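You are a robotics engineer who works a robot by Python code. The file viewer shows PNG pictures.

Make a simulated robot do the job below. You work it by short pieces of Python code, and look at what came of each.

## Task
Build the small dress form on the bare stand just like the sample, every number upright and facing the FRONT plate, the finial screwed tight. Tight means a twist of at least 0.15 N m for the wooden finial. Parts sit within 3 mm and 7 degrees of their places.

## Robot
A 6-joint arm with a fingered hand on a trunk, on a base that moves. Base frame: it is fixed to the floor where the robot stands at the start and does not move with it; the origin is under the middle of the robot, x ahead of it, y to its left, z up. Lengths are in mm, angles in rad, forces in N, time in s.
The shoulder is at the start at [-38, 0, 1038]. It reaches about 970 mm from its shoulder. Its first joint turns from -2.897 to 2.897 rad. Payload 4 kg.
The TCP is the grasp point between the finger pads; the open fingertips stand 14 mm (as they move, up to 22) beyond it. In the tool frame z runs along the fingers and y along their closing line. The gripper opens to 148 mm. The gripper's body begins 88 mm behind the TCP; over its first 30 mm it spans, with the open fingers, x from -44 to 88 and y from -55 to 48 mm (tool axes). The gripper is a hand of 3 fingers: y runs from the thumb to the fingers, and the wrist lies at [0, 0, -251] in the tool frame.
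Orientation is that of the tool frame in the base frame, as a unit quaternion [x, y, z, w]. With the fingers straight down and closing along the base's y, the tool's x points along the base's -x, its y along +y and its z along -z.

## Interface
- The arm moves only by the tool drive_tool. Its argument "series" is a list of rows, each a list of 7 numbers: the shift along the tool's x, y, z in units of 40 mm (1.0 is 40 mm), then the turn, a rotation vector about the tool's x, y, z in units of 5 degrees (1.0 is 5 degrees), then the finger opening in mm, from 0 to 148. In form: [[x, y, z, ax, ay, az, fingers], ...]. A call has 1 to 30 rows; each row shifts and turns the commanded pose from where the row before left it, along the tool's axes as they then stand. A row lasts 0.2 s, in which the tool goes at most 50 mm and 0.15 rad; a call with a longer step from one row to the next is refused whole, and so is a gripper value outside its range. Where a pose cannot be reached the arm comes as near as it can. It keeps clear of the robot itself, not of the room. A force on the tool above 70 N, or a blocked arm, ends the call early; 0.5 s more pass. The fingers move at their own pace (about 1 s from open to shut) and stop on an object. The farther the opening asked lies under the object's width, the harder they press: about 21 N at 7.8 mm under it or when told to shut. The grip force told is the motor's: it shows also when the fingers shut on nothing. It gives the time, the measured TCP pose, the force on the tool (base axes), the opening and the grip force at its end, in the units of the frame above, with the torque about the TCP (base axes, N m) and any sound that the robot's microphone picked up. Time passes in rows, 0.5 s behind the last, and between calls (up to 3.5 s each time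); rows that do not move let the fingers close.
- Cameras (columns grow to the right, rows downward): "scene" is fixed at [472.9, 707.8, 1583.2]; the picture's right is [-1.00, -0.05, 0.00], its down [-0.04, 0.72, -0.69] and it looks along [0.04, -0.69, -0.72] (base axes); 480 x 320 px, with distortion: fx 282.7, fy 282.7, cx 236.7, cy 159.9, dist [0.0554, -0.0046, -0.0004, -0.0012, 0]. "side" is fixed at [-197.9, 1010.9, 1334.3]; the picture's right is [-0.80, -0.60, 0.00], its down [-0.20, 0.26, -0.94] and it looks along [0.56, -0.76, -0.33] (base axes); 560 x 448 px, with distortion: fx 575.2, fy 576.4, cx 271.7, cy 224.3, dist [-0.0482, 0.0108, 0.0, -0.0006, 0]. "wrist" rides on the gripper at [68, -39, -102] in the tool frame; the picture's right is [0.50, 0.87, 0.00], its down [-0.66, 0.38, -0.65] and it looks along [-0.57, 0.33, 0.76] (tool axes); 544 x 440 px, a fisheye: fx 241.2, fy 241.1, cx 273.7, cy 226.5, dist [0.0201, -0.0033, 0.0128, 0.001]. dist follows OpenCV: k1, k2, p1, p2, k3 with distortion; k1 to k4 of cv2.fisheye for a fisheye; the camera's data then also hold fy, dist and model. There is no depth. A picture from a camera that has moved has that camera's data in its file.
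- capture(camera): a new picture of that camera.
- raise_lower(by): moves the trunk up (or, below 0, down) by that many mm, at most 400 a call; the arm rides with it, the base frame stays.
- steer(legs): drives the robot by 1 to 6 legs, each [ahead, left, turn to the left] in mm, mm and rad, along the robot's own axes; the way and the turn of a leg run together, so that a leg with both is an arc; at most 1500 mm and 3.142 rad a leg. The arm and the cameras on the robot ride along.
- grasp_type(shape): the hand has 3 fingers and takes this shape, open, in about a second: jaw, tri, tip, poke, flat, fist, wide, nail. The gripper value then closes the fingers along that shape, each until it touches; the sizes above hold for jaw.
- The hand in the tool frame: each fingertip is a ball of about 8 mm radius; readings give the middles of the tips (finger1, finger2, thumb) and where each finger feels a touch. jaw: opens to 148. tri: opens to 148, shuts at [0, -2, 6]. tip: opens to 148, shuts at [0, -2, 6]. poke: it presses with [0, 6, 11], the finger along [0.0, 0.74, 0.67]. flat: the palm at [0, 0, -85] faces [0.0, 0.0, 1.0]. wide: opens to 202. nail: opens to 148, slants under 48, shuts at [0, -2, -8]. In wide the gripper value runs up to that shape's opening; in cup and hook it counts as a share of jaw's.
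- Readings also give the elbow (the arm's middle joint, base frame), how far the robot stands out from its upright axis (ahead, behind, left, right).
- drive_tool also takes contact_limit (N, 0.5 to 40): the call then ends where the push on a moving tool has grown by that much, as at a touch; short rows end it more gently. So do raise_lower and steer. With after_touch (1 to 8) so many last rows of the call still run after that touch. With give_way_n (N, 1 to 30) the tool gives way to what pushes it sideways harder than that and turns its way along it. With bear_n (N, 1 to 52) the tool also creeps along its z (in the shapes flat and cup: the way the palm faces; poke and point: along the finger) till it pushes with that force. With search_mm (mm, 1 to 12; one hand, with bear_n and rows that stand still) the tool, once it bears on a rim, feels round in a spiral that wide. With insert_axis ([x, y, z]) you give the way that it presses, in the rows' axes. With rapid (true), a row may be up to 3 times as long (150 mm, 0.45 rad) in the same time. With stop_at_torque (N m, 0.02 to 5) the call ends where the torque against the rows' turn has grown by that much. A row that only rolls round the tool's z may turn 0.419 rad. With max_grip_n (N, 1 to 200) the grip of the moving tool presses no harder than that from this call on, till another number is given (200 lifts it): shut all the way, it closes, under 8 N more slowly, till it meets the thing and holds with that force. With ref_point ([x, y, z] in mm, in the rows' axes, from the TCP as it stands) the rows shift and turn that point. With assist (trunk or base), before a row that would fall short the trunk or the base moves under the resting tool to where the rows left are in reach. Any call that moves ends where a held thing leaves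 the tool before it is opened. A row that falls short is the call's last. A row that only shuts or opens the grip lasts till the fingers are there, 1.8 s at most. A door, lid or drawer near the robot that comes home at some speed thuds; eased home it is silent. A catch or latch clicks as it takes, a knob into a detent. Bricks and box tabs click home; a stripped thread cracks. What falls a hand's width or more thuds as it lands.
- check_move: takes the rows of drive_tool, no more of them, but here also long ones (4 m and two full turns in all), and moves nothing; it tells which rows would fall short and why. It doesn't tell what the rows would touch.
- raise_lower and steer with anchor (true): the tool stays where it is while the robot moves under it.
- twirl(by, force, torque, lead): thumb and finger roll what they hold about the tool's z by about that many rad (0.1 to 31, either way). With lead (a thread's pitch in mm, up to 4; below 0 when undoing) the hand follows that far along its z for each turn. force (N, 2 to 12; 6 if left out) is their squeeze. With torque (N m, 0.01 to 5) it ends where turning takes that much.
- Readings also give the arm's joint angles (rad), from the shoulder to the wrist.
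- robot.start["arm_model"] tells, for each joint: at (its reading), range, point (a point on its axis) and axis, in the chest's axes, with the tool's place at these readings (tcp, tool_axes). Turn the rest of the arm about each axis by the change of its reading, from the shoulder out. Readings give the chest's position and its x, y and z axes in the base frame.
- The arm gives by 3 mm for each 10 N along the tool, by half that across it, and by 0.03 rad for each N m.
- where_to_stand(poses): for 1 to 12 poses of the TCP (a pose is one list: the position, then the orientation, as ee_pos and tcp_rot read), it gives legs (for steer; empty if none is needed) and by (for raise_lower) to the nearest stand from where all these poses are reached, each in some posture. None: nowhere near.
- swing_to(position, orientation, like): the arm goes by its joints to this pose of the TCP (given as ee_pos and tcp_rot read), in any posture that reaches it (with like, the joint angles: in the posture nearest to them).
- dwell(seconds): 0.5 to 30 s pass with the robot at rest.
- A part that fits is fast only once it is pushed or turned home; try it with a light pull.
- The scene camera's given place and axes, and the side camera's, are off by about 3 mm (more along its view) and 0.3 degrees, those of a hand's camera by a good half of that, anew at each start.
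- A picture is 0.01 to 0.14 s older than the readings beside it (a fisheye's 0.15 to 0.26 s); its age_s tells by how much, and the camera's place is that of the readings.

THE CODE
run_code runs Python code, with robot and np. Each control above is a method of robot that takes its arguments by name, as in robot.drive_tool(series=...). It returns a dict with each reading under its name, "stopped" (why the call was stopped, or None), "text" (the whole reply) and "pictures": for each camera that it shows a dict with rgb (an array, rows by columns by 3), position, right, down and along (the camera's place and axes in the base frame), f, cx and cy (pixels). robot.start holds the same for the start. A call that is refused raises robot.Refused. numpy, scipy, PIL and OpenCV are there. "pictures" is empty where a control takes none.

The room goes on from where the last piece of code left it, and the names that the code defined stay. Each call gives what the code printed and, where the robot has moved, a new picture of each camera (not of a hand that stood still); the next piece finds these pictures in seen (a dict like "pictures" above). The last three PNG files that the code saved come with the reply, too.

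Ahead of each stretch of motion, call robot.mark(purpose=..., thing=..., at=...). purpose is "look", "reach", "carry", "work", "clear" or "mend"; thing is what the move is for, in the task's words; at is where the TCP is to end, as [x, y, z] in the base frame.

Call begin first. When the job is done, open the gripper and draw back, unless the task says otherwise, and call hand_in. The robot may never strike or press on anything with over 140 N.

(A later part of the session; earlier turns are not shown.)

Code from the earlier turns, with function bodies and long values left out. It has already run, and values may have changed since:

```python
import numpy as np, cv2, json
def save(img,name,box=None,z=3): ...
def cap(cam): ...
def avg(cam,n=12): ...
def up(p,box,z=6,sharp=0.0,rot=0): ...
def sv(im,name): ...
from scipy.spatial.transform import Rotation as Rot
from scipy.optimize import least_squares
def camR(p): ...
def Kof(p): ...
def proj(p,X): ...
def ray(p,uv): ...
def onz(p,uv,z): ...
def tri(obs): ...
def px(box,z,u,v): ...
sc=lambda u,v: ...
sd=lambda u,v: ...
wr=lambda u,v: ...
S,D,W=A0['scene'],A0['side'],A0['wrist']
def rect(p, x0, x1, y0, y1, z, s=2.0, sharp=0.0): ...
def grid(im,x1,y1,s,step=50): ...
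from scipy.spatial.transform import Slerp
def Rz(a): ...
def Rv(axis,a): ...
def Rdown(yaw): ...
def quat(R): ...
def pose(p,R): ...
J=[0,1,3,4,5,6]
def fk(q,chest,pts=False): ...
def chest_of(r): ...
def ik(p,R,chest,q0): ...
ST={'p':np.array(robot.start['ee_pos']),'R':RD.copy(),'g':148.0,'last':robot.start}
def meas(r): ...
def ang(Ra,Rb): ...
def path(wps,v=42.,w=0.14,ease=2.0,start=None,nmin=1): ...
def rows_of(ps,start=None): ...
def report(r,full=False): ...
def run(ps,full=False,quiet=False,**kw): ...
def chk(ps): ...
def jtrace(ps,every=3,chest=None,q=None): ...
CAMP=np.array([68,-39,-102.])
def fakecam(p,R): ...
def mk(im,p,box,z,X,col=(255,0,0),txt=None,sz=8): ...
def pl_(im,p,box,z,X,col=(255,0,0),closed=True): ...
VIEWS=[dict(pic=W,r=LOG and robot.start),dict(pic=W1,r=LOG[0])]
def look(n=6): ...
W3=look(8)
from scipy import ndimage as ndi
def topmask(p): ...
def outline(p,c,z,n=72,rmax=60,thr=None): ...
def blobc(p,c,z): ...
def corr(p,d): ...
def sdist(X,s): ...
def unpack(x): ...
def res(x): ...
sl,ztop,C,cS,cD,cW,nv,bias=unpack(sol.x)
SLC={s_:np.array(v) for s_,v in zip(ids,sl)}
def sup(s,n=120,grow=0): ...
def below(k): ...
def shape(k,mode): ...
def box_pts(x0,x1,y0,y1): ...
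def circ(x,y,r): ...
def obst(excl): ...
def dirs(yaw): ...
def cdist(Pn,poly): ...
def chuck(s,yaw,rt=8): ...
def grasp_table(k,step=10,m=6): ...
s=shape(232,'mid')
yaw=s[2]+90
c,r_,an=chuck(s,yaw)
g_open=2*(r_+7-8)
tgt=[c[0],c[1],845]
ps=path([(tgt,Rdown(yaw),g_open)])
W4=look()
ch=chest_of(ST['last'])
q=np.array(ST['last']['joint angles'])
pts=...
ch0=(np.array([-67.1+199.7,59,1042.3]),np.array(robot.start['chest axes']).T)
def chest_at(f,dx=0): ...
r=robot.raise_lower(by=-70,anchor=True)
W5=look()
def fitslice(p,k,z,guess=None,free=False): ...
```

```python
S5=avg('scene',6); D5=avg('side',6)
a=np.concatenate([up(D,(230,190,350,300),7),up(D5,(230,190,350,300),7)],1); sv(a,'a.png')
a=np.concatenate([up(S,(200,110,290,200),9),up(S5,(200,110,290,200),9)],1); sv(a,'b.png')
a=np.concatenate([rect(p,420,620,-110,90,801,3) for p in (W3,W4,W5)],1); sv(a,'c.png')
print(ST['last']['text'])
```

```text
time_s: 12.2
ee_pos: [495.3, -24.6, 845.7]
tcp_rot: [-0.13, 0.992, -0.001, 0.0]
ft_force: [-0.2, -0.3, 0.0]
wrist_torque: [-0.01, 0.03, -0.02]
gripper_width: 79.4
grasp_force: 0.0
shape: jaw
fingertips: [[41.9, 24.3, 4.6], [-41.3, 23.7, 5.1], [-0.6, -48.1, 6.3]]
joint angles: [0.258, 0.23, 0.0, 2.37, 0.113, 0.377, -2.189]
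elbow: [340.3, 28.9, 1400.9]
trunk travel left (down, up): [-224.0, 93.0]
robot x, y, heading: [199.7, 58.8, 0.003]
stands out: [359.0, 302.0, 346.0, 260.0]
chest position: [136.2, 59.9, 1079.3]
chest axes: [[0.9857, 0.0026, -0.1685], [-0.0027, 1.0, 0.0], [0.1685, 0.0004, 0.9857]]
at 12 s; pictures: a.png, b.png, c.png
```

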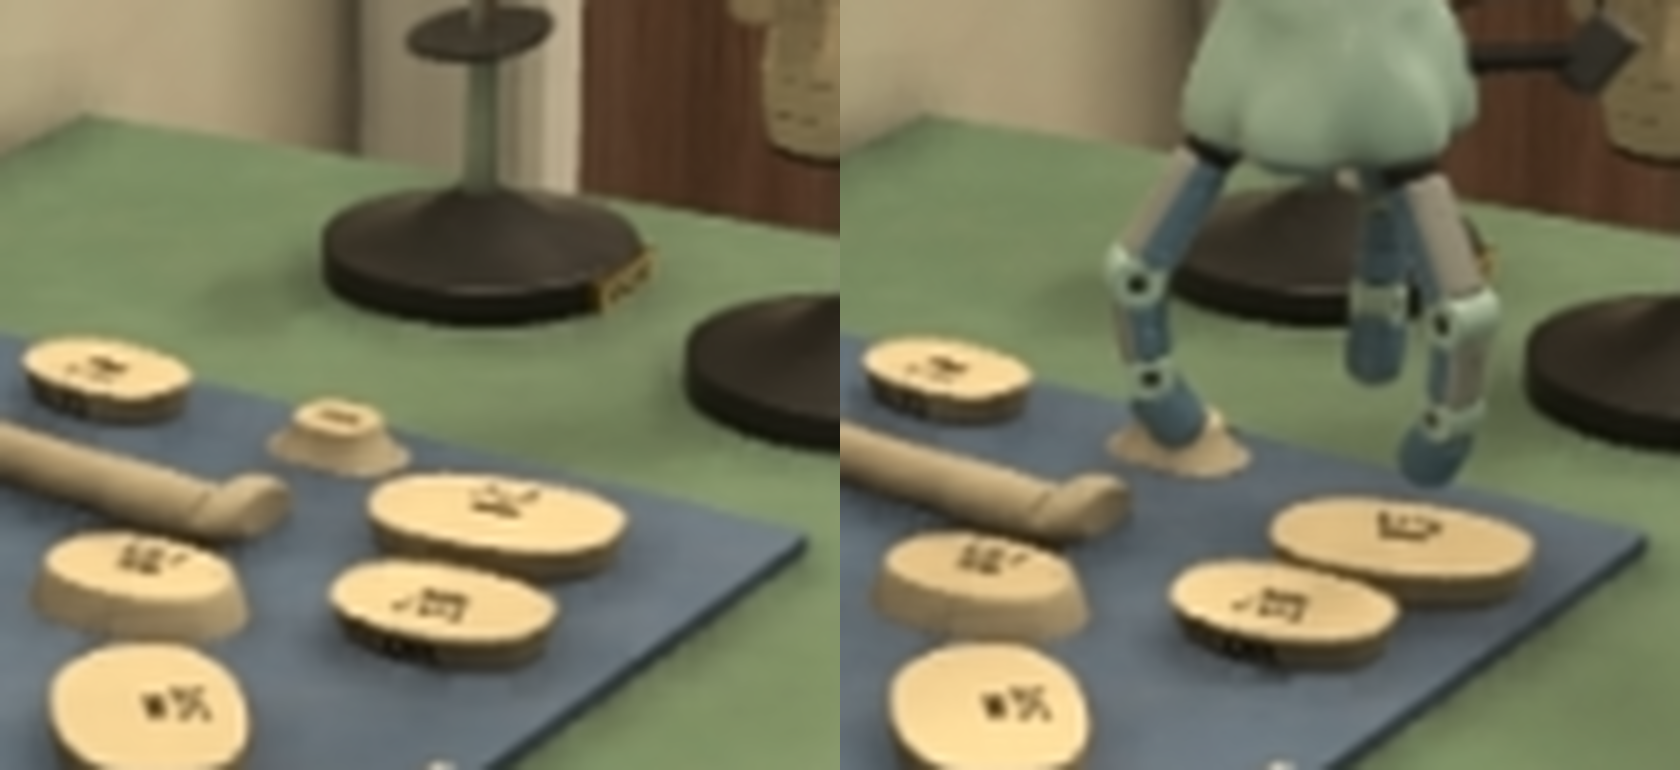

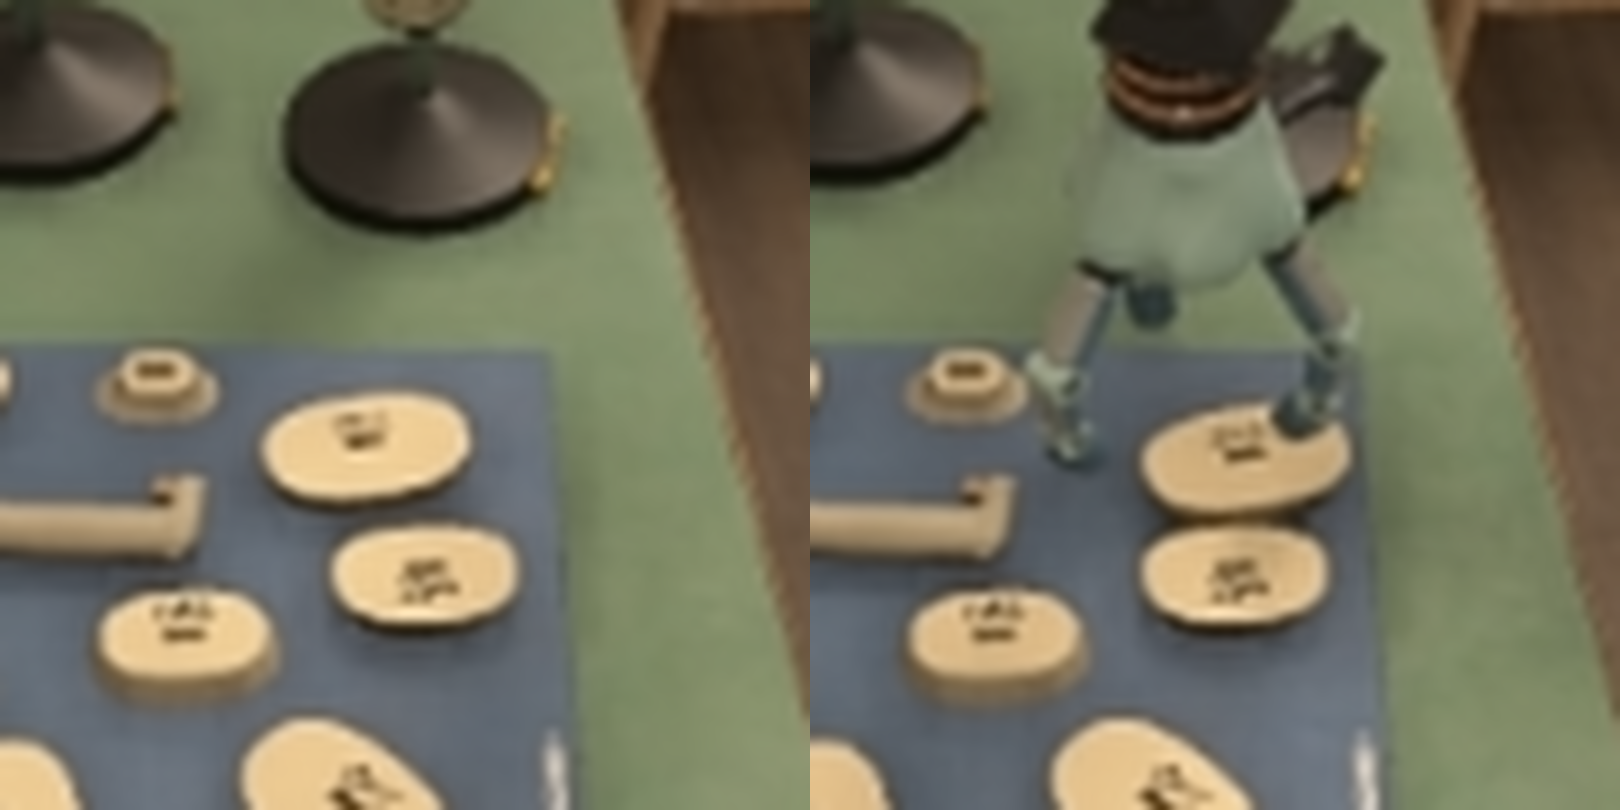

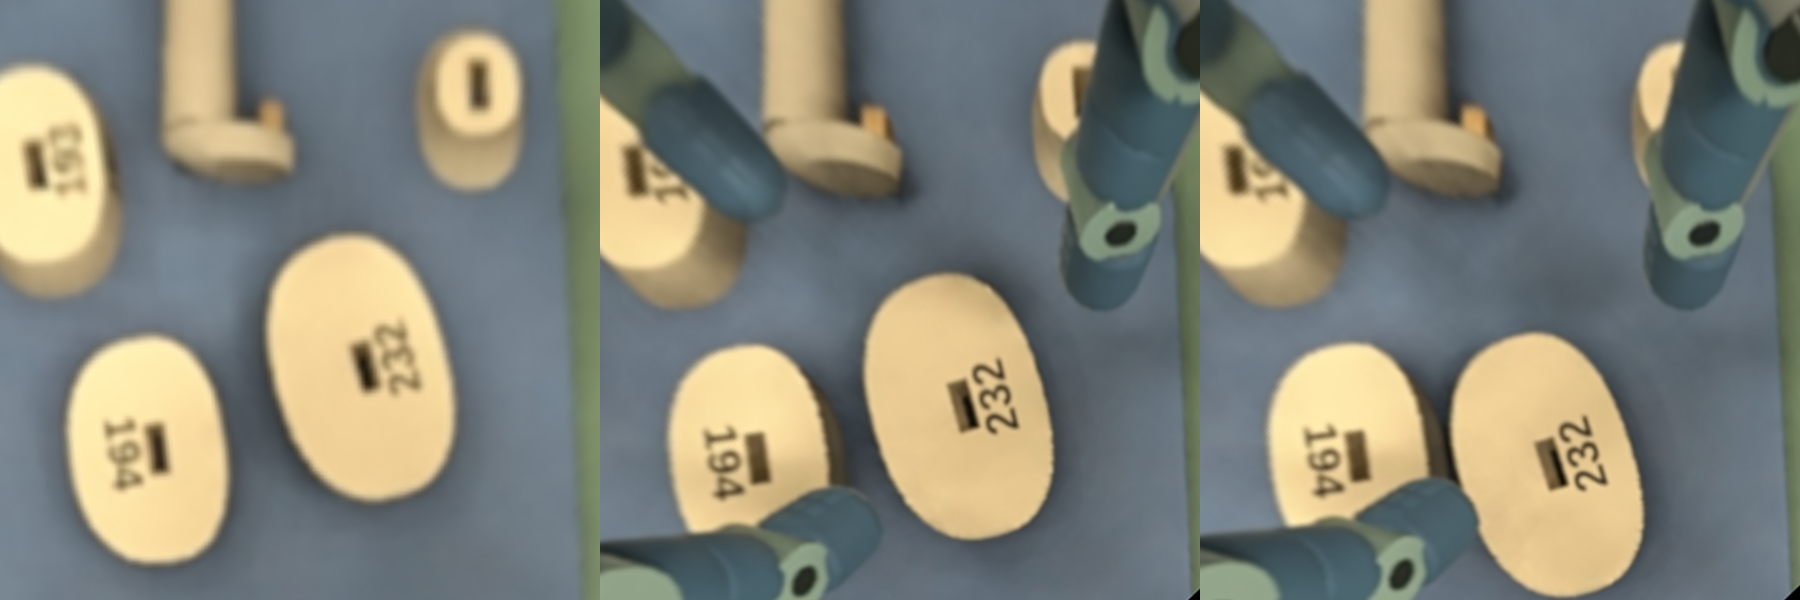

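```python
print(fitslice(W5,232,801,guess=[465,-26,-74,43.5,28.2,2.4]))
r=robot.dwell(seconds=1.0); ST['last']=r; report(r)
W6=look()
print(fitslice(W6,232,801,guess=[465,-26,-74,43.5,28.2,2.4]))
a=np.concatenate([up(p,(140,60,420,320),3) for p in (W4,W5)],1)
def tipsdraw(im,p,r,box,z):
    pp,R=ST['p'],ST['R']
    fc=fakecam(pp,R)
    for t in r['fingertips']: mk(im,fc,box,z,pp+R@np.array(t))
ims=[]
for v in VIEWS[-3:]:
    im=up(v['pic'],(140,60,420,320),2.5); tipsdraw(im,v['pic'],v['r'],(140,60),2.5); ims.append(im)
sv(np.concatenate(ims,1),'a.png')
```

```text
(array([464.84, -25.45, -71.79,  44.22,  28.38,   2.4 ]), np.float64(0.23874394105494368))
t 13.2 stop: None | pos [494.8 -24.5 845.4] err [0.78 0.43 0.4 ] rot err deg [-0.11 -0.01 -0.1 ]
   F [-0.2, -0.1, 0.2] T [-0.01, 0.0, 0.01] w 79.4 gf 0.1 tips [[41.9, 24.3, 4.6], [-41.3, 23.7, 5.1], [-0.6, -48.1, 6.3]] q [0.258, 0.232, 0.0, 2.372, 0.113, 0.377, -2.19]
    {'mean force': [0.15, -0.21, 0.1]}
(array([464.71, -25.13, -71.91,  44.48,  28.46,   2.4 ]), np.float64(0.2567814072920778))
at 13 s; pictures: scene, wrist, side
```

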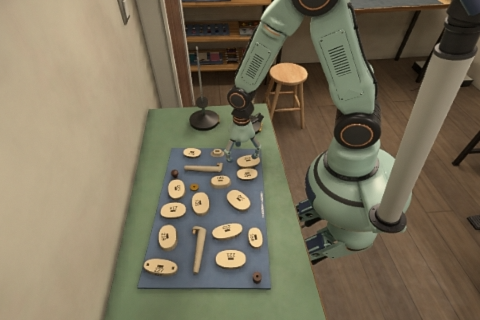

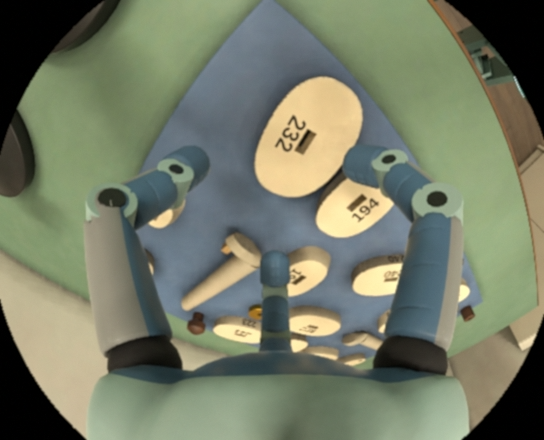

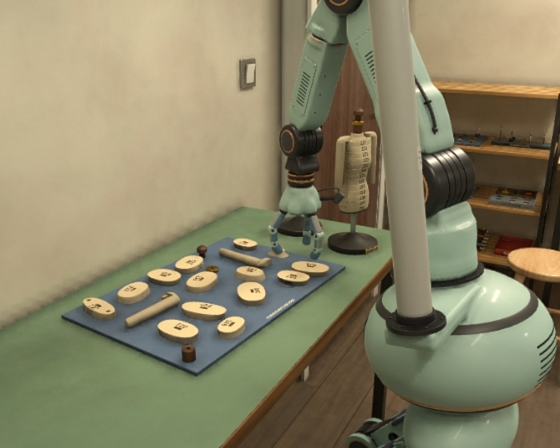

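View /workdir/runs/start0/a.png

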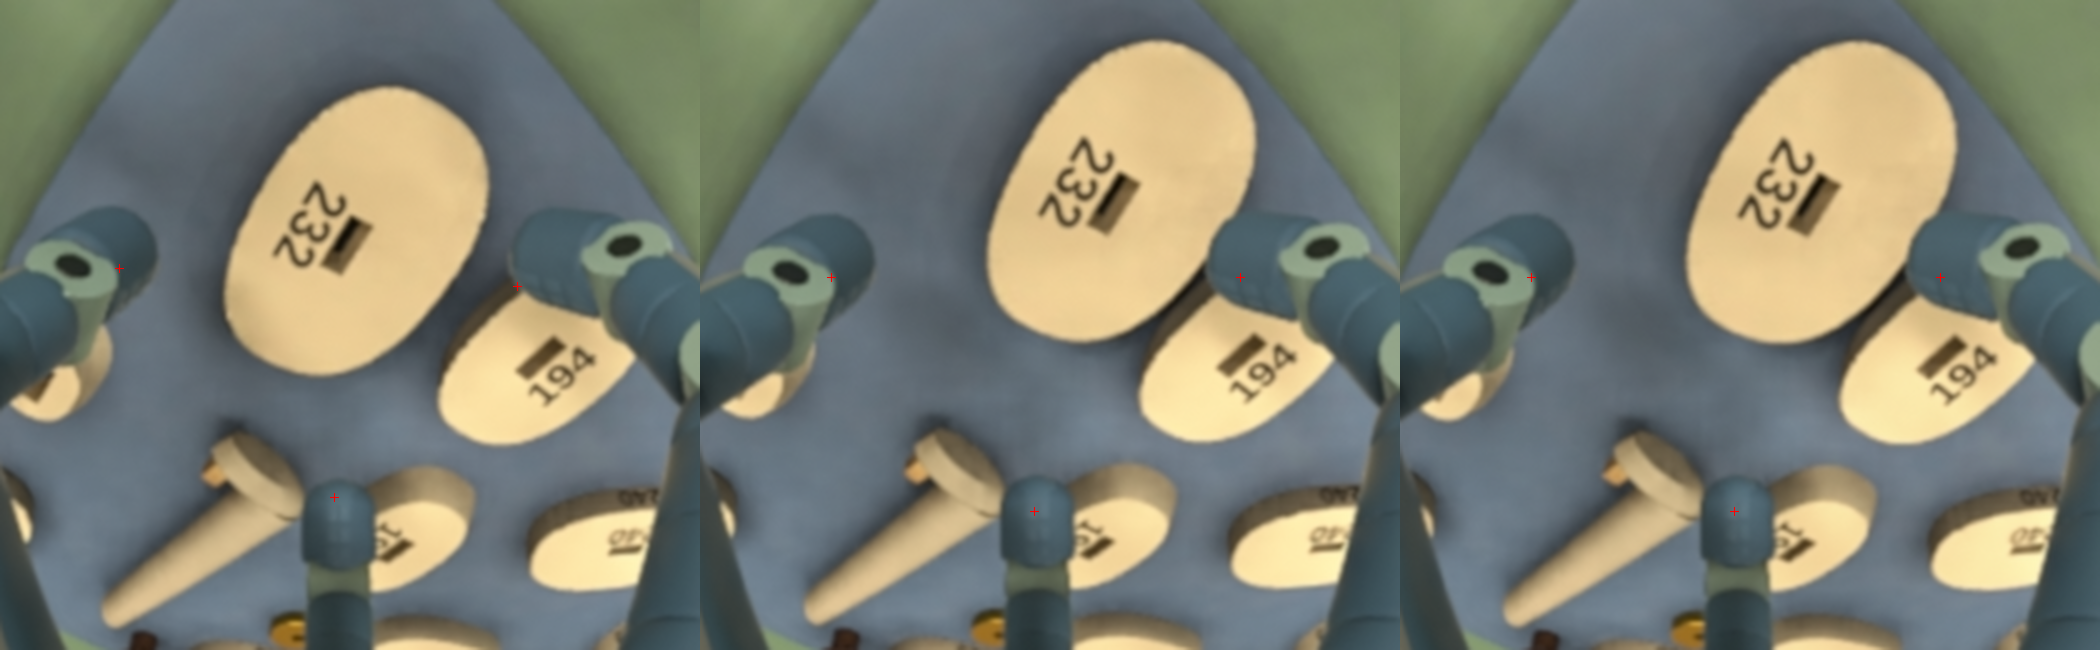

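```python
for z in (798,801,804):
    print(z,'232',fitslice(W6,232,z,guess=[465,-26,-74,43.5,28.2,2.4])[0][:5], '| S',fitslice(corr(S5,cS),232,z,guess=[465,-26,-74,43.5,28.2,2.4])[0][:5])
def slotpos(p,c,z,rad=9):
    # centre and axis of the dark slot near c
    s=4.; im=rect(p,c[0]-16,c[0]+16,c[1]-16,c[1]+16,z,s).astype(float); L=im[...,:2].mean(-1)
    top=np.percentile(L,80); m=L<top*0.72
    m=ndi.binary_opening(m,structure=np.ones((9,9))); lab,n=ndi.label(m)
    if n==0: return None
    l=1+np.argmax(ndi.sum(m,lab,range(1,n+1))); ii,jj=np.nonzero(lab==l)
    X=np.stack([c[0]+16-ii/s,c[1]+16-jj/s],-1); mu=X.mean(0); w,v=np.linalg.eigh(np.cov(X.T))
    return mu,np.degrees(np.arctan2(v[1,0],v[0,0])),np.sqrt(12*w)
for z in (798,801,804):
    print(z,[slotpos(p,(470,38),z) for p in (W3,W4,W6)])
SLC[232][:3]=[464.7,-25.3,-71.9]
for o in grasp_table(232,10): print(o)
```

```text
798 232 [465.18 -24.07 -71.68  45.36  29.1 ] | S [466.43 -28.99 -74.06  43.47  28.59]
801 232 [464.71 -25.13 -71.91  44.48  28.46] | S [466.38 -26.26 -73.77  43.34  28.56]
804 232 [464.26 -26.19 -71.99  43.5   27.86] | S [466.1  -23.77 -72.67  43.5   28.61]
798 [(array([471.16,  38.11]), np.float64(-81.54769520892921), array([ 6.15, 16.4 ])), (array([467.26,  39.87]), np.float64(-81.65191676676469), array([ 7.22, 17.29])), (array([467.88,  40.49]), np.float64(-81.40091735323347), array([ 7.18, 17.16]))]
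801 [(array([470.41,  37.59]), np.float64(-81.49224124967877), array([ 6.12, 16.34])), (array([466.73,  37.47]), np.float64(-81.5577893391486), array([ 7.08, 16.93])), (array([467.33,  38.09]), np.float64(-81.40767361674263), array([ 7.03, 16.86]))]
804 [(array([469.61,  37.04]), np.float64(-81.73020415548348), array([ 6.06, 16.11])), (array([466.14,  35.05]), np.float64(-81.55005131793361), array([ 6.96, 16.63])), (array([466.76,  35.69]), np.float64(-81.0752475751664), array([ 6.94, 16.53]))]
(0, 18, np.float64(-3.0), np.float64(40.9), [-28, 28, 0], [-2.0, 6.0])
(10, 28, np.float64(-6.9), np.float64(40.6), [-18, 32, -9], [-7.2, 3.3])
(20, 38, np.float64(-5.4), np.float64(39.9), [-6, 31, -19], [-9.9, -0.1])
(30, 48, np.float64(-5.7), np.float64(39.6), [0, 26, -26], [-9.8, -3.2])
(40, 58, np.float64(-6.9), np.float64(39.9), [6, 19, -31], [-8.0, -5.7])
(50, -52, np.float64(-7.4), np.float64(40.6), [18, 9, -32], [-3.9, -6.9])
(60, -42, np.float64(-6.6), np.float64(40.9), [28, 0, -28], [2.0, -6.0])
(70, -32, np.float64(-5.5), np.float64(40.6), [32, -9, -18], [7.2, -3.3])
(80, -22, np.float64(-3.0), np.float64(39.9), [31, -19, -6], [9.9, 0.1])
(90, -12, np.float64(1.5), np.float64(39.6), [26, -26, 0], [9.8, 3.2])
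(100, -2, np.float64(8.0), np.float64(39.9), [19, -31, 6], [8.0, 5.7])
(110, 8, np.float64(7.3), np.float64(40.6), [9, -32, 18], [3.9, 6.9])
at 13 s; pictures: none, as the robot has not moved
```

```python
s=shape(232,'mid'); yaw=s[2]+90+98-120; c,r_,an=chuck(s,yaw); print(yaw,c,r_,an)
ST['p']=np.array([494.6,-24.8,845.2])
robot.mark(purpose='reach',thing='slice 232',at=[c[0],c[1],801])
ps=path([([c[0],c[1],826],Rdown(yaw),76),([c[0],c[1],815],None,76)],v=25)
r=run(ps)
W7=look(3); f=fitslice(W7,232,801.5); print(f)
if np.hypot(*(f[0][:2]-SLC[232][:2]))<3.5:
    rows=[[0,0,4/40,0,0,0,76]]*6+[[0,0,-2/40,0,0,0,76]]
    r=robot.drive_tool(series=rows,contact_limit=2.5,after_touch=1); ST['last']=r; print(r['text'])
```

```text
-3.9000000000000057 [473.25 -20.  ] 39.821607814726065 [-30.     4.5   19.71]
t 14.5 stop: None | pos [474.5 -20.2 816.9] err [ 1.25 -0.2   1.9 ] rot err deg [-0.11  0.   -0.23]
   F [0.3, -0.2, 1.0] T [-0.01, -0.03, -0.01] w 75.5 gf 0.1 tips [[40.2, 23.1, 4.8], [-39.4, 22.7, 5.8], [0.2, -46.3, 6.9]] q [0.253, 0.295, 0.0, 2.442, 0.169, 0.244, -1.913]
    {"joints allow a turn about the tool's z of": [4.887, -1.047]}
(array([463.45, -24.87, -67.8 ,  42.37,  27.32,   2.39]), np.float64(0.32103226112421557))
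time_s: 16.4
ee_pos: [474.1, -19.6, 804.8]
tcp_rot: [0.034, 0.999, -0.001, 0.0]
ft_force: [0.3, 0.8, -0.1]
wrist_torque: [0.02, -0.01, -0.02]
gripper_width: 75.7
grasp_force: 0.1
shape: jaw
fingertips: [[39.6, 22.8, 5.6], [-39.4, 22.7, 5.8], [0.2, -46.3, 6.9]]
joint angles: [0.253, 0.326, 0.0, 2.443, 0.195, 0.211, -1.941]
elbow: [373.5, 18.3, 1386.7]
joints allow a turn about the tool's z of: [4.887, -1.047]
a touch in row 5; it went on from row 7
trunk travel left (down, up): [-226.0, 91.0]
robot x, y, heading: [199.6, 58.8, 0.003]
stands out: [348.0, 302.0, 346.0, 260.0]
chest position: [135.7, 59.9, 1079.2]
chest axes: [[0.9858, 0.0026, -0.1681], [-0.0027, 1.0, 0.0], [0.1681, 0.0004, 0.9858]]
at 16 s; pictures: scene, wrist, side
```

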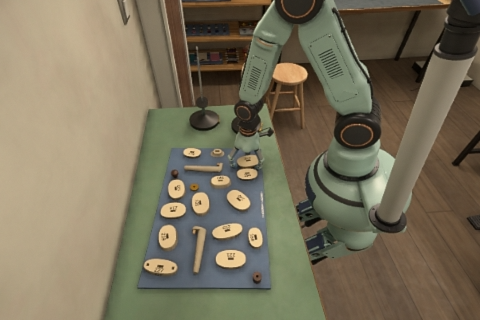

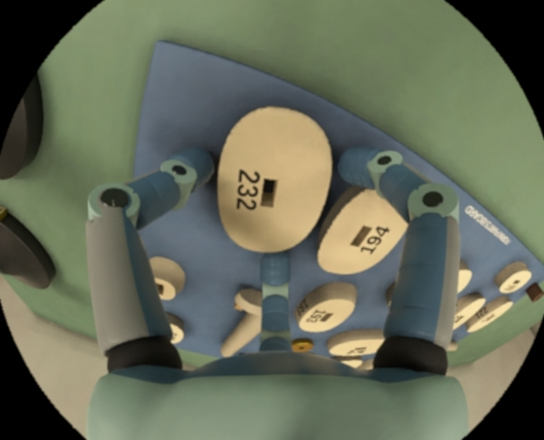

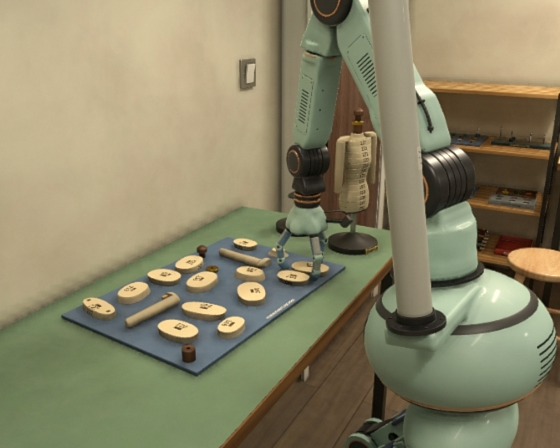

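```python
W8=look(3); print(fitslice(W8,232,802.5))
ST['p']=np.array([474.0,-19.8,804.6]); 
robot.mark(purpose='reach',thing='slice 232',at=ST['p'].tolist())
r=run([(ST['p'],ST['R'],52)],max_grip_n=12,full=True)
W9=look(3); sv(up(W9,(140,60,420,320),4),'a.png')
```

```text
(array([462.17, -24.55, -66.16,  42.18,  27.06,   2.39]), np.float64(0.410356730431504))
t 17.5 stop: None | pos [474.2 -19.5 804.6] err [0.2 0.3 0. ] rot err deg [-0.11  0.    0.  ]
   F [0.3, 0.1, 0.2] T [-0.04, 0.0, 0.03] w 51.8 gf 11.3 tips [[23.4, 15.0, 3.0], [-21.7, 11.2, 2.1], [-0.1, -29.4, 2.7]] q [0.253, 0.326, 0.0, 2.443, 0.195, 0.211, -1.941]
    {'mean force': [0.07, 0.03, 0.17], "joints allow a turn about the tool's z of": [4.887, -1.047]}
time_s: 17.5
ee_pos: [474.2, -19.5, 804.6]
tcp_rot: [0.034, 0.999, -0.001, 0.0]
ft_force: [0.3, 0.1, 0.2]
mean force: [0.07, 0.03, 0.17]
wrist_torque: [-0.04, 0.0, 0.03]
gripper_width: 51.8
grasp_force: 11.3
shape: jaw
fingertips: [[23.4, 15.0, 3.0], [-21.7, 11.2, 2.1], [-0.1, -29.4, 2.7]]
joint angles: [0.253, 0.326, 0.0, 2.443, 0.195, 0.211, -1.941]
elbow: [371.3, 21.8, 1382.8]
joints allow a turn about the tool's z of: [4.887, -1.047]
trunk travel left (down, up): [-226.0, 91.0]
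robot x, y, heading: [199.6, 58.8, 0.003]
stands out: [340.0, 302.0, 346.0, 260.0]
chest position: [135.8, 59.9, 1079.2]
chest axes: [[0.9858, 0.0026, -0.1682], [-0.0027, 1.0, 0.0], [0.1682, 0.0004, 0.9858]]
at 18 s; pictures: scene, wrist, side, a.png
```

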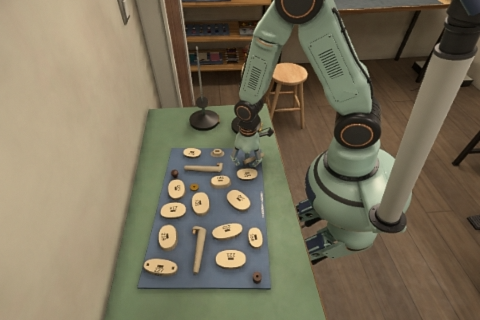

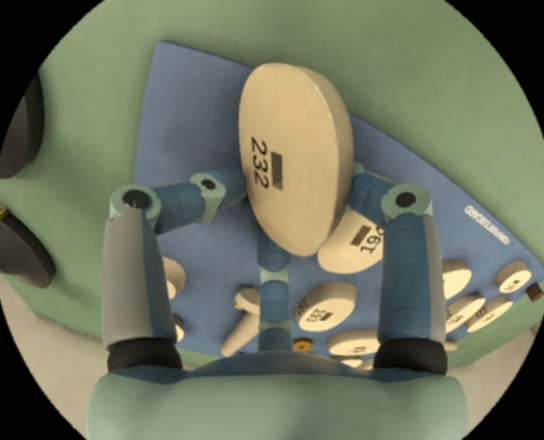

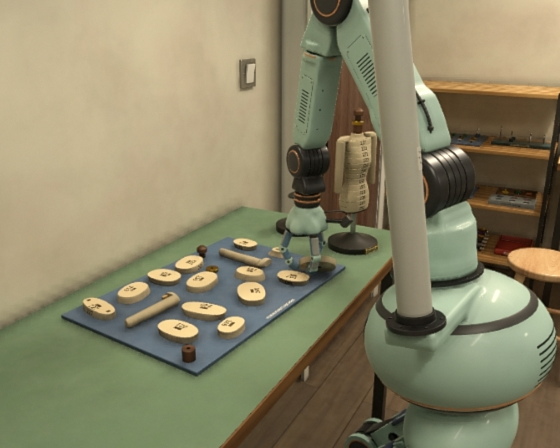

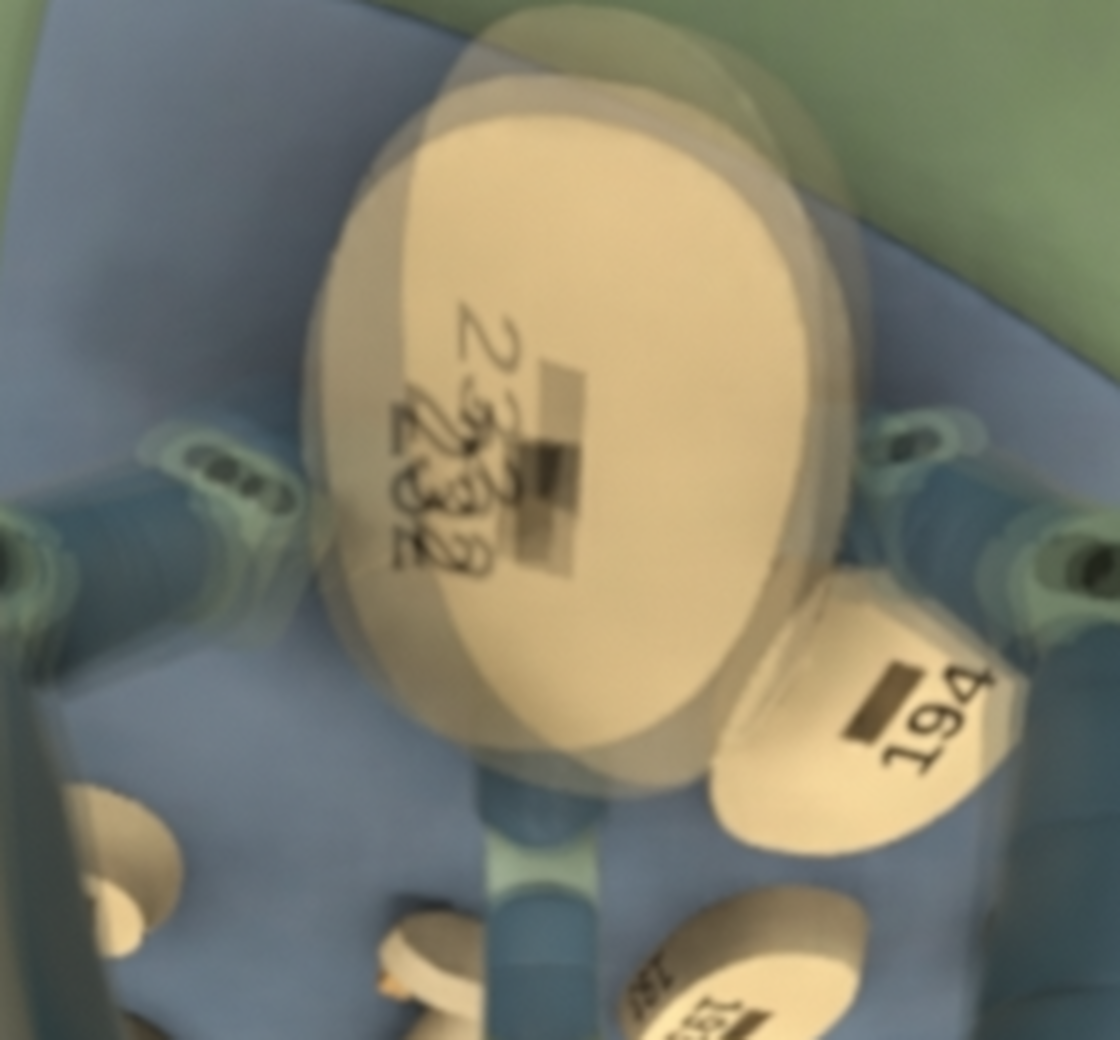

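```python
ims=[robot.capture(camera='wrist')['pictures']['wrist'] for i in range(3)]
print([p['age_s'] for p in ims])
sv(np.concatenate([up(p,(150,40,410,320),2.4) for p in ims],1),'a.png')
D6=avg('side',3); S6=avg('scene',3)
sv(np.concatenate([up(D6,(260,215,350,300),10),up(S6,(205,115,290,200),10)],1),'b.png')
```

```text
[0.178, 0.178, 0.178]
at 18 s; pictures: a.png, b.png
```

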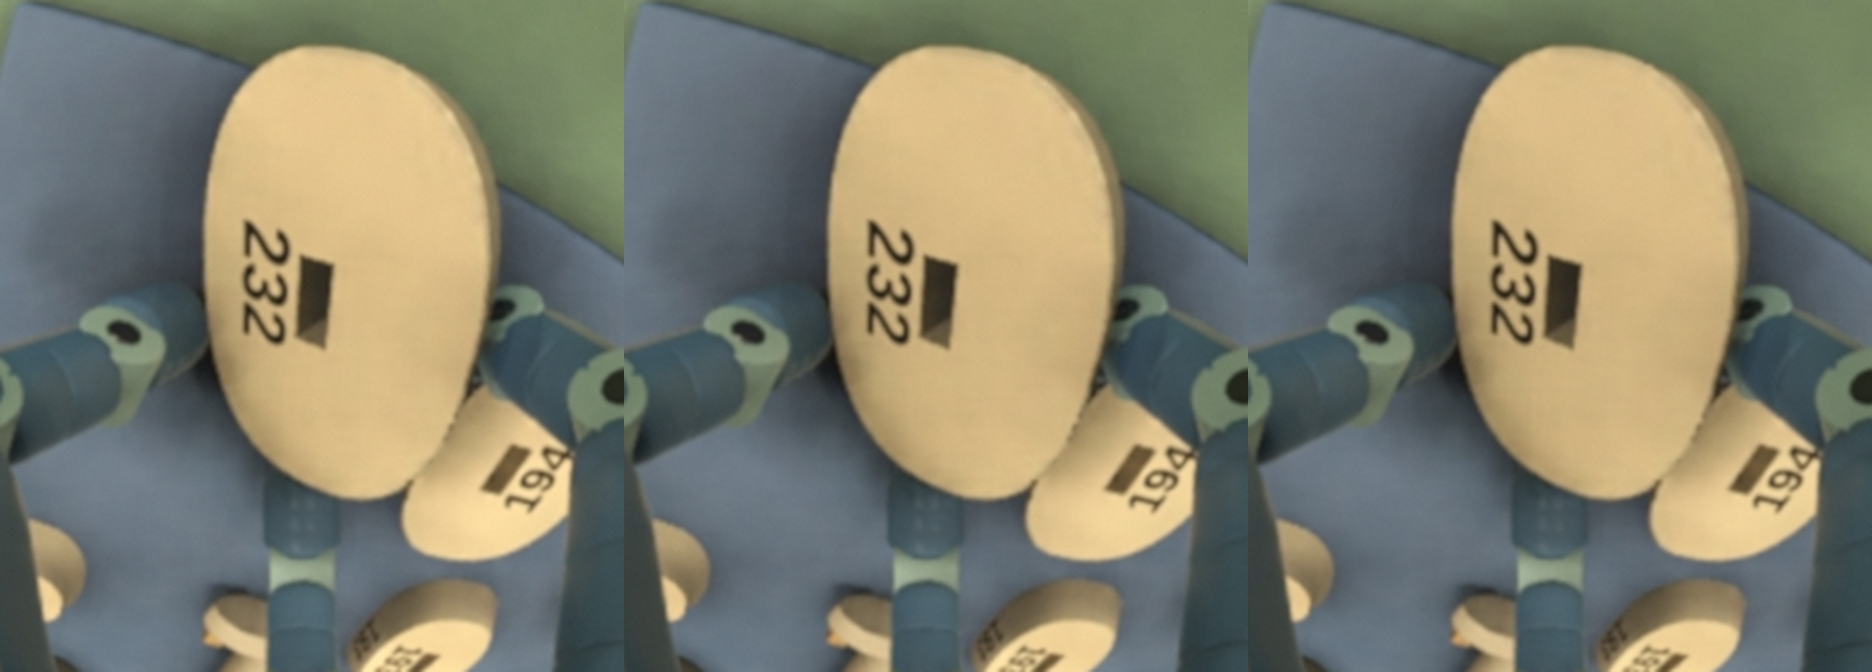

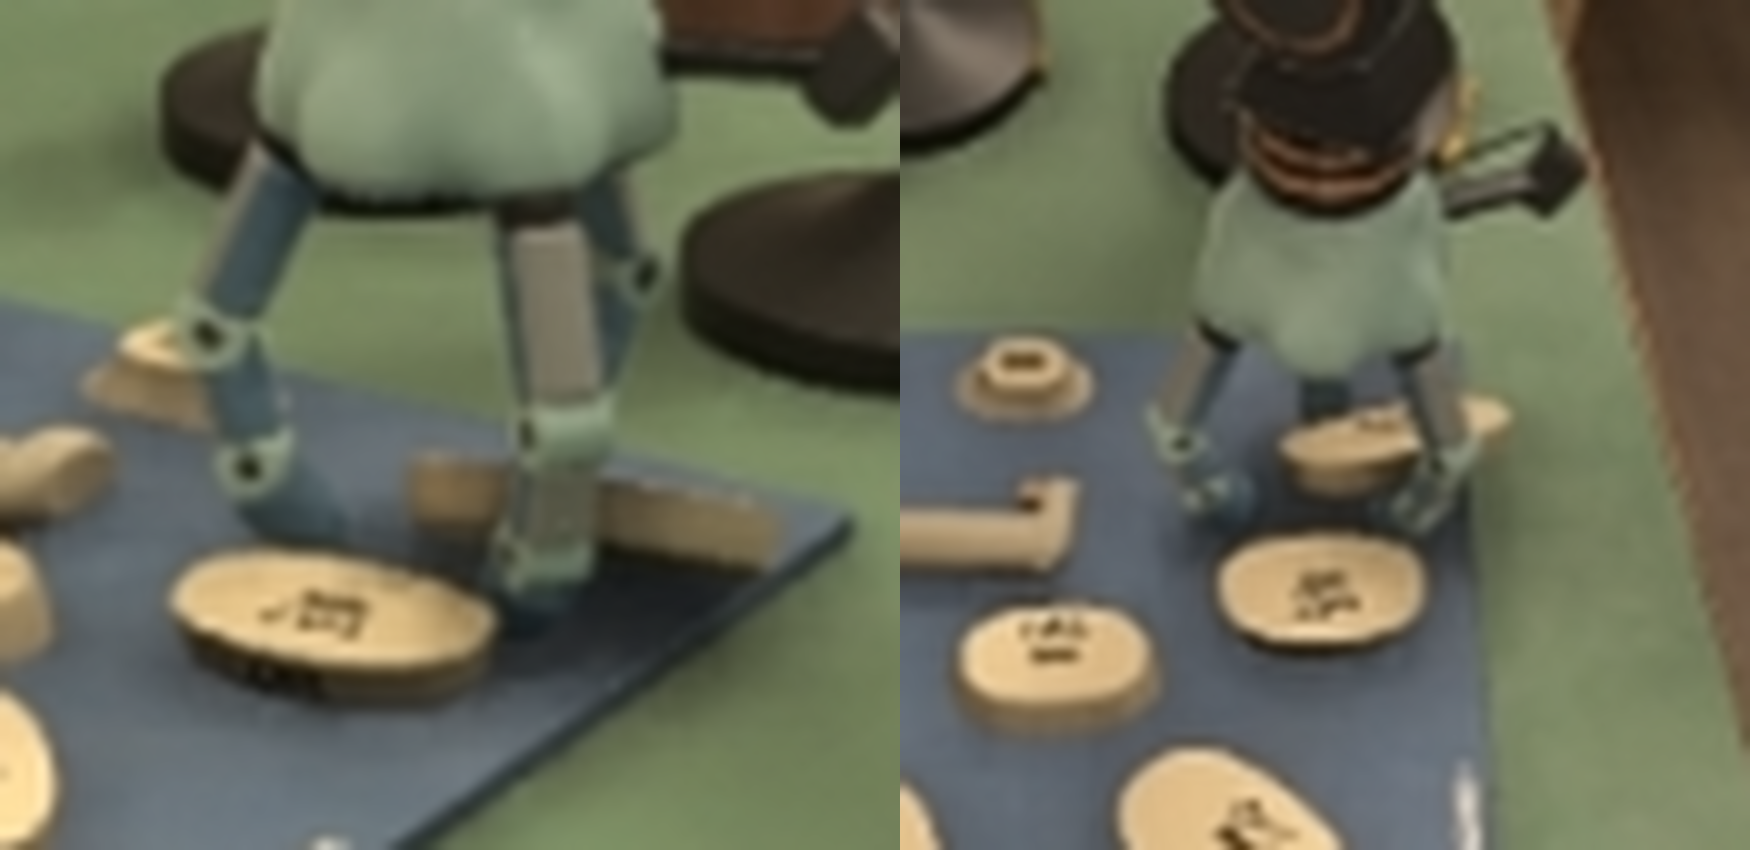

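```python
r=robot.dwell(seconds=0.5); ST['last']=r; print(r['text'])
ims=[]
for p in (W6,W7,W8):
    ims.append(grid(rect(p,400,540,-80,60,801,4.4),540,60,4.4,20))
sv(np.concatenate(ims,1),'a.png')
print([slotpos(p,(466,-29),801) for p in (W5,W6,W7,W8)])
print([slotpos(p,(467,38),801) for p in (W5,W6,W7,W8)])
```

```text
time_s: 18.6
ee_pos: [474.2, -19.5, 804.7]
tcp_rot: [0.034, 0.999, -0.001, 0.0]
ft_force: [0.2, -0.3, 0.7]
mean force: [-0.41, 0.09, -0.11]
wrist_torque: [-0.03, -0.01, -0.01]
gripper_width: 51.0
grasp_force: 0.0
shape: jaw
fingertips: [[29.0, 16.8, 6.4], [-28.1, 17.0, 5.6], [0.8, -33.3, 6.0]]
joint angles: [0.253, 0.326, 0.0, 2.443, 0.195, 0.211, -1.939]
elbow: [371.3, 21.8, 1382.8]
trunk travel left (down, up): [-226.0, 91.0]
robot x, y, heading: [199.6, 58.8, 0.003]
stands out: [342.0, 302.0, 346.0, 260.0]
chest position: [135.8, 59.9, 1079.2]
chest axes: [[0.9858, 0.0026, -0.1682], [-0.0027, 1.0, 0.0], [0.1682, 0.0004, 0.9858]]
[(array([465.49, -27.12]), np.float64(-71.5633017620848), array([ 6.76, 16.53])), (array([465.3 , -26.83]), np.float64(-71.83379090507498), array([ 6.79, 16.68])), (array([466.44, -26.91]), np.float64(-72.62795713769752), array([ 6.85, 16.78])), (array([466.94, -26.63]), np.float64(-71.99886910439815), array([ 6.93, 17.24]))]
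[(array([467.56,  37.49]), np.float64(-82.17831212415054), array([ 6.89, 16.7 ])), (array([467.34,  38.09]), np.float64(-81.36993157199761), array([ 6.94, 16.75])), (array([469.11,  37.78]), np.float64(-81.99296524697154), array([ 6.51, 16.54])), (array([469.53,  39.35]), np.float64(-81.7141093662308), array([ 6.66, 16.96]))]
at 19 s; pictures: scene, wrist, side, a.png
```

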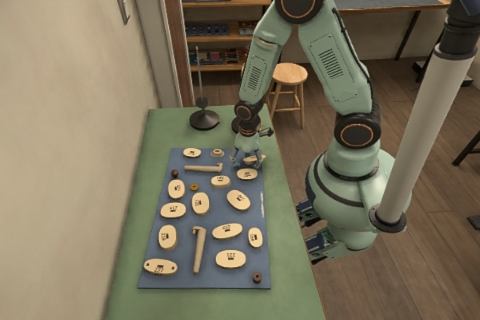

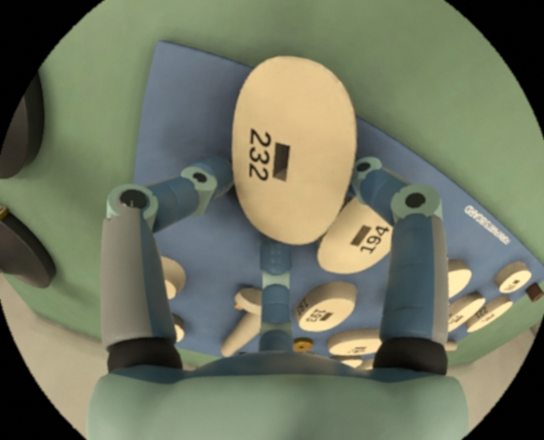

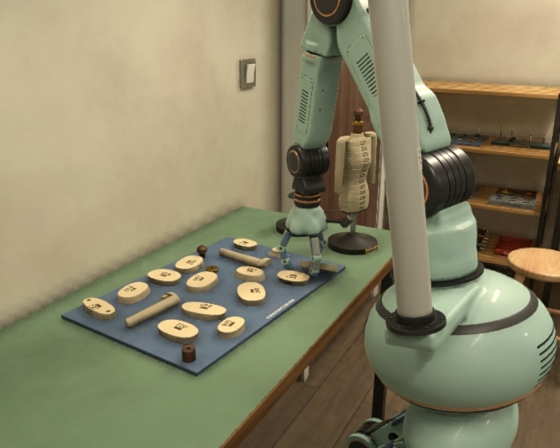

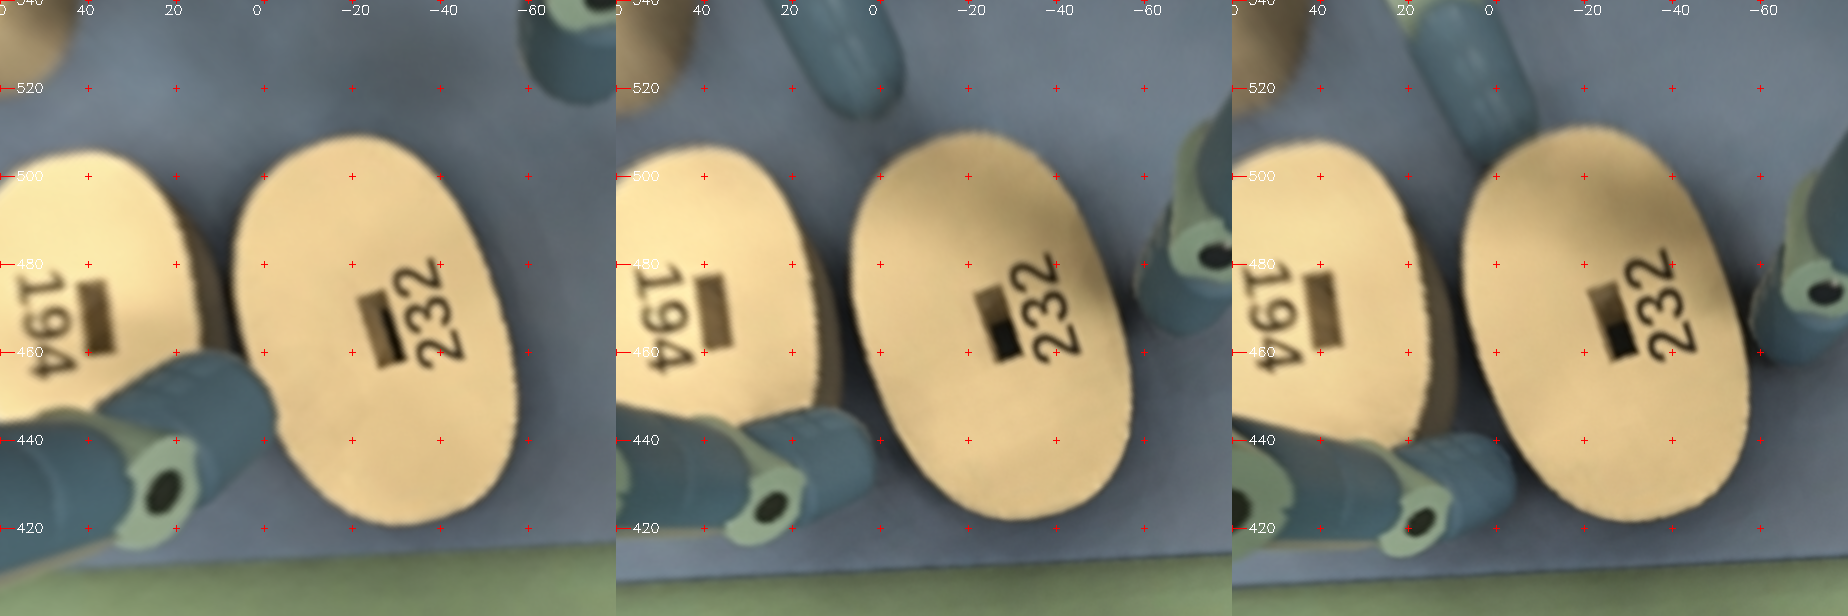

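```python
robot.mark(purpose='mend',thing='slice 232',at=ST['p'].tolist())
r=run([(ST['p'],ST['R'],g) for g in (58,64,70,76,82,88)],full=True)
robot.capture(camera='wrist'); robot.capture(camera='wrist')
W10=look(3)
sv(grid(rect(W10,370,540,-100,70,801.5,5),540,70,5,20),'a.png')
```

```text
t 21.4 stop: None | pos [474.2 -19.5 804.7] err [0.2 0.3 0.1] rot err deg [-0.11  0.    0.  ]
   F [-0.1, -0.3, -0.3] T [-0.01, -0.02, -0.02] w 87.9 gf 0.2 tips [[45.4, 25.8, 5.7], [-44.6, 25.8, 6.3], [0.3, -52.0, 6.5]] q [0.253, 0.326, 0.0, 2.443, 0.195, 0.211, -1.939]
    {'mean force': [-0.02, 0.19, -0.08], "joints allow a turn about the tool's z of": [4.887, -1.047]}
time_s: 21.4
ee_pos: [474.2, -19.5, 804.7]
tcp_rot: [0.034, 0.999, -0.001, 0.0]
ft_force: [-0.1, -0.3, -0.3]
mean force: [-0.02, 0.19, -0.08]
wrist_torque: [-0.01, -0.02, -0.02]
gripper_width: 87.9
grasp_force: 0.2
shape: jaw
fingertips: [[45.4, 25.8, 5.7], [-44.6, 25.8, 6.3], [0.3, -52.0, 6.5]]
joint angles: [0.253, 0.326, 0.0, 2.443, 0.195, 0.211, -1.939]
elbow: [372.6, 18.4, 1386.3]
joints allow a turn about the tool's z of: [4.887, -1.047]
trunk travel left (down, up): [-226.0, 91.0]
robot x, y, heading: [199.6, 58.8, 0.003]
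stands out: [349.0, 302.0, 346.0, 260.0]
chest position: [135.8, 59.9, 1079.2]
chest axes: [[0.9858, 0.0026, -0.1682], [-0.0027, 1.0, 0.0], [0.1682, 0.0004, 0.9858]]
at 21 s; pictures: scene, wrist, side, a.png
```

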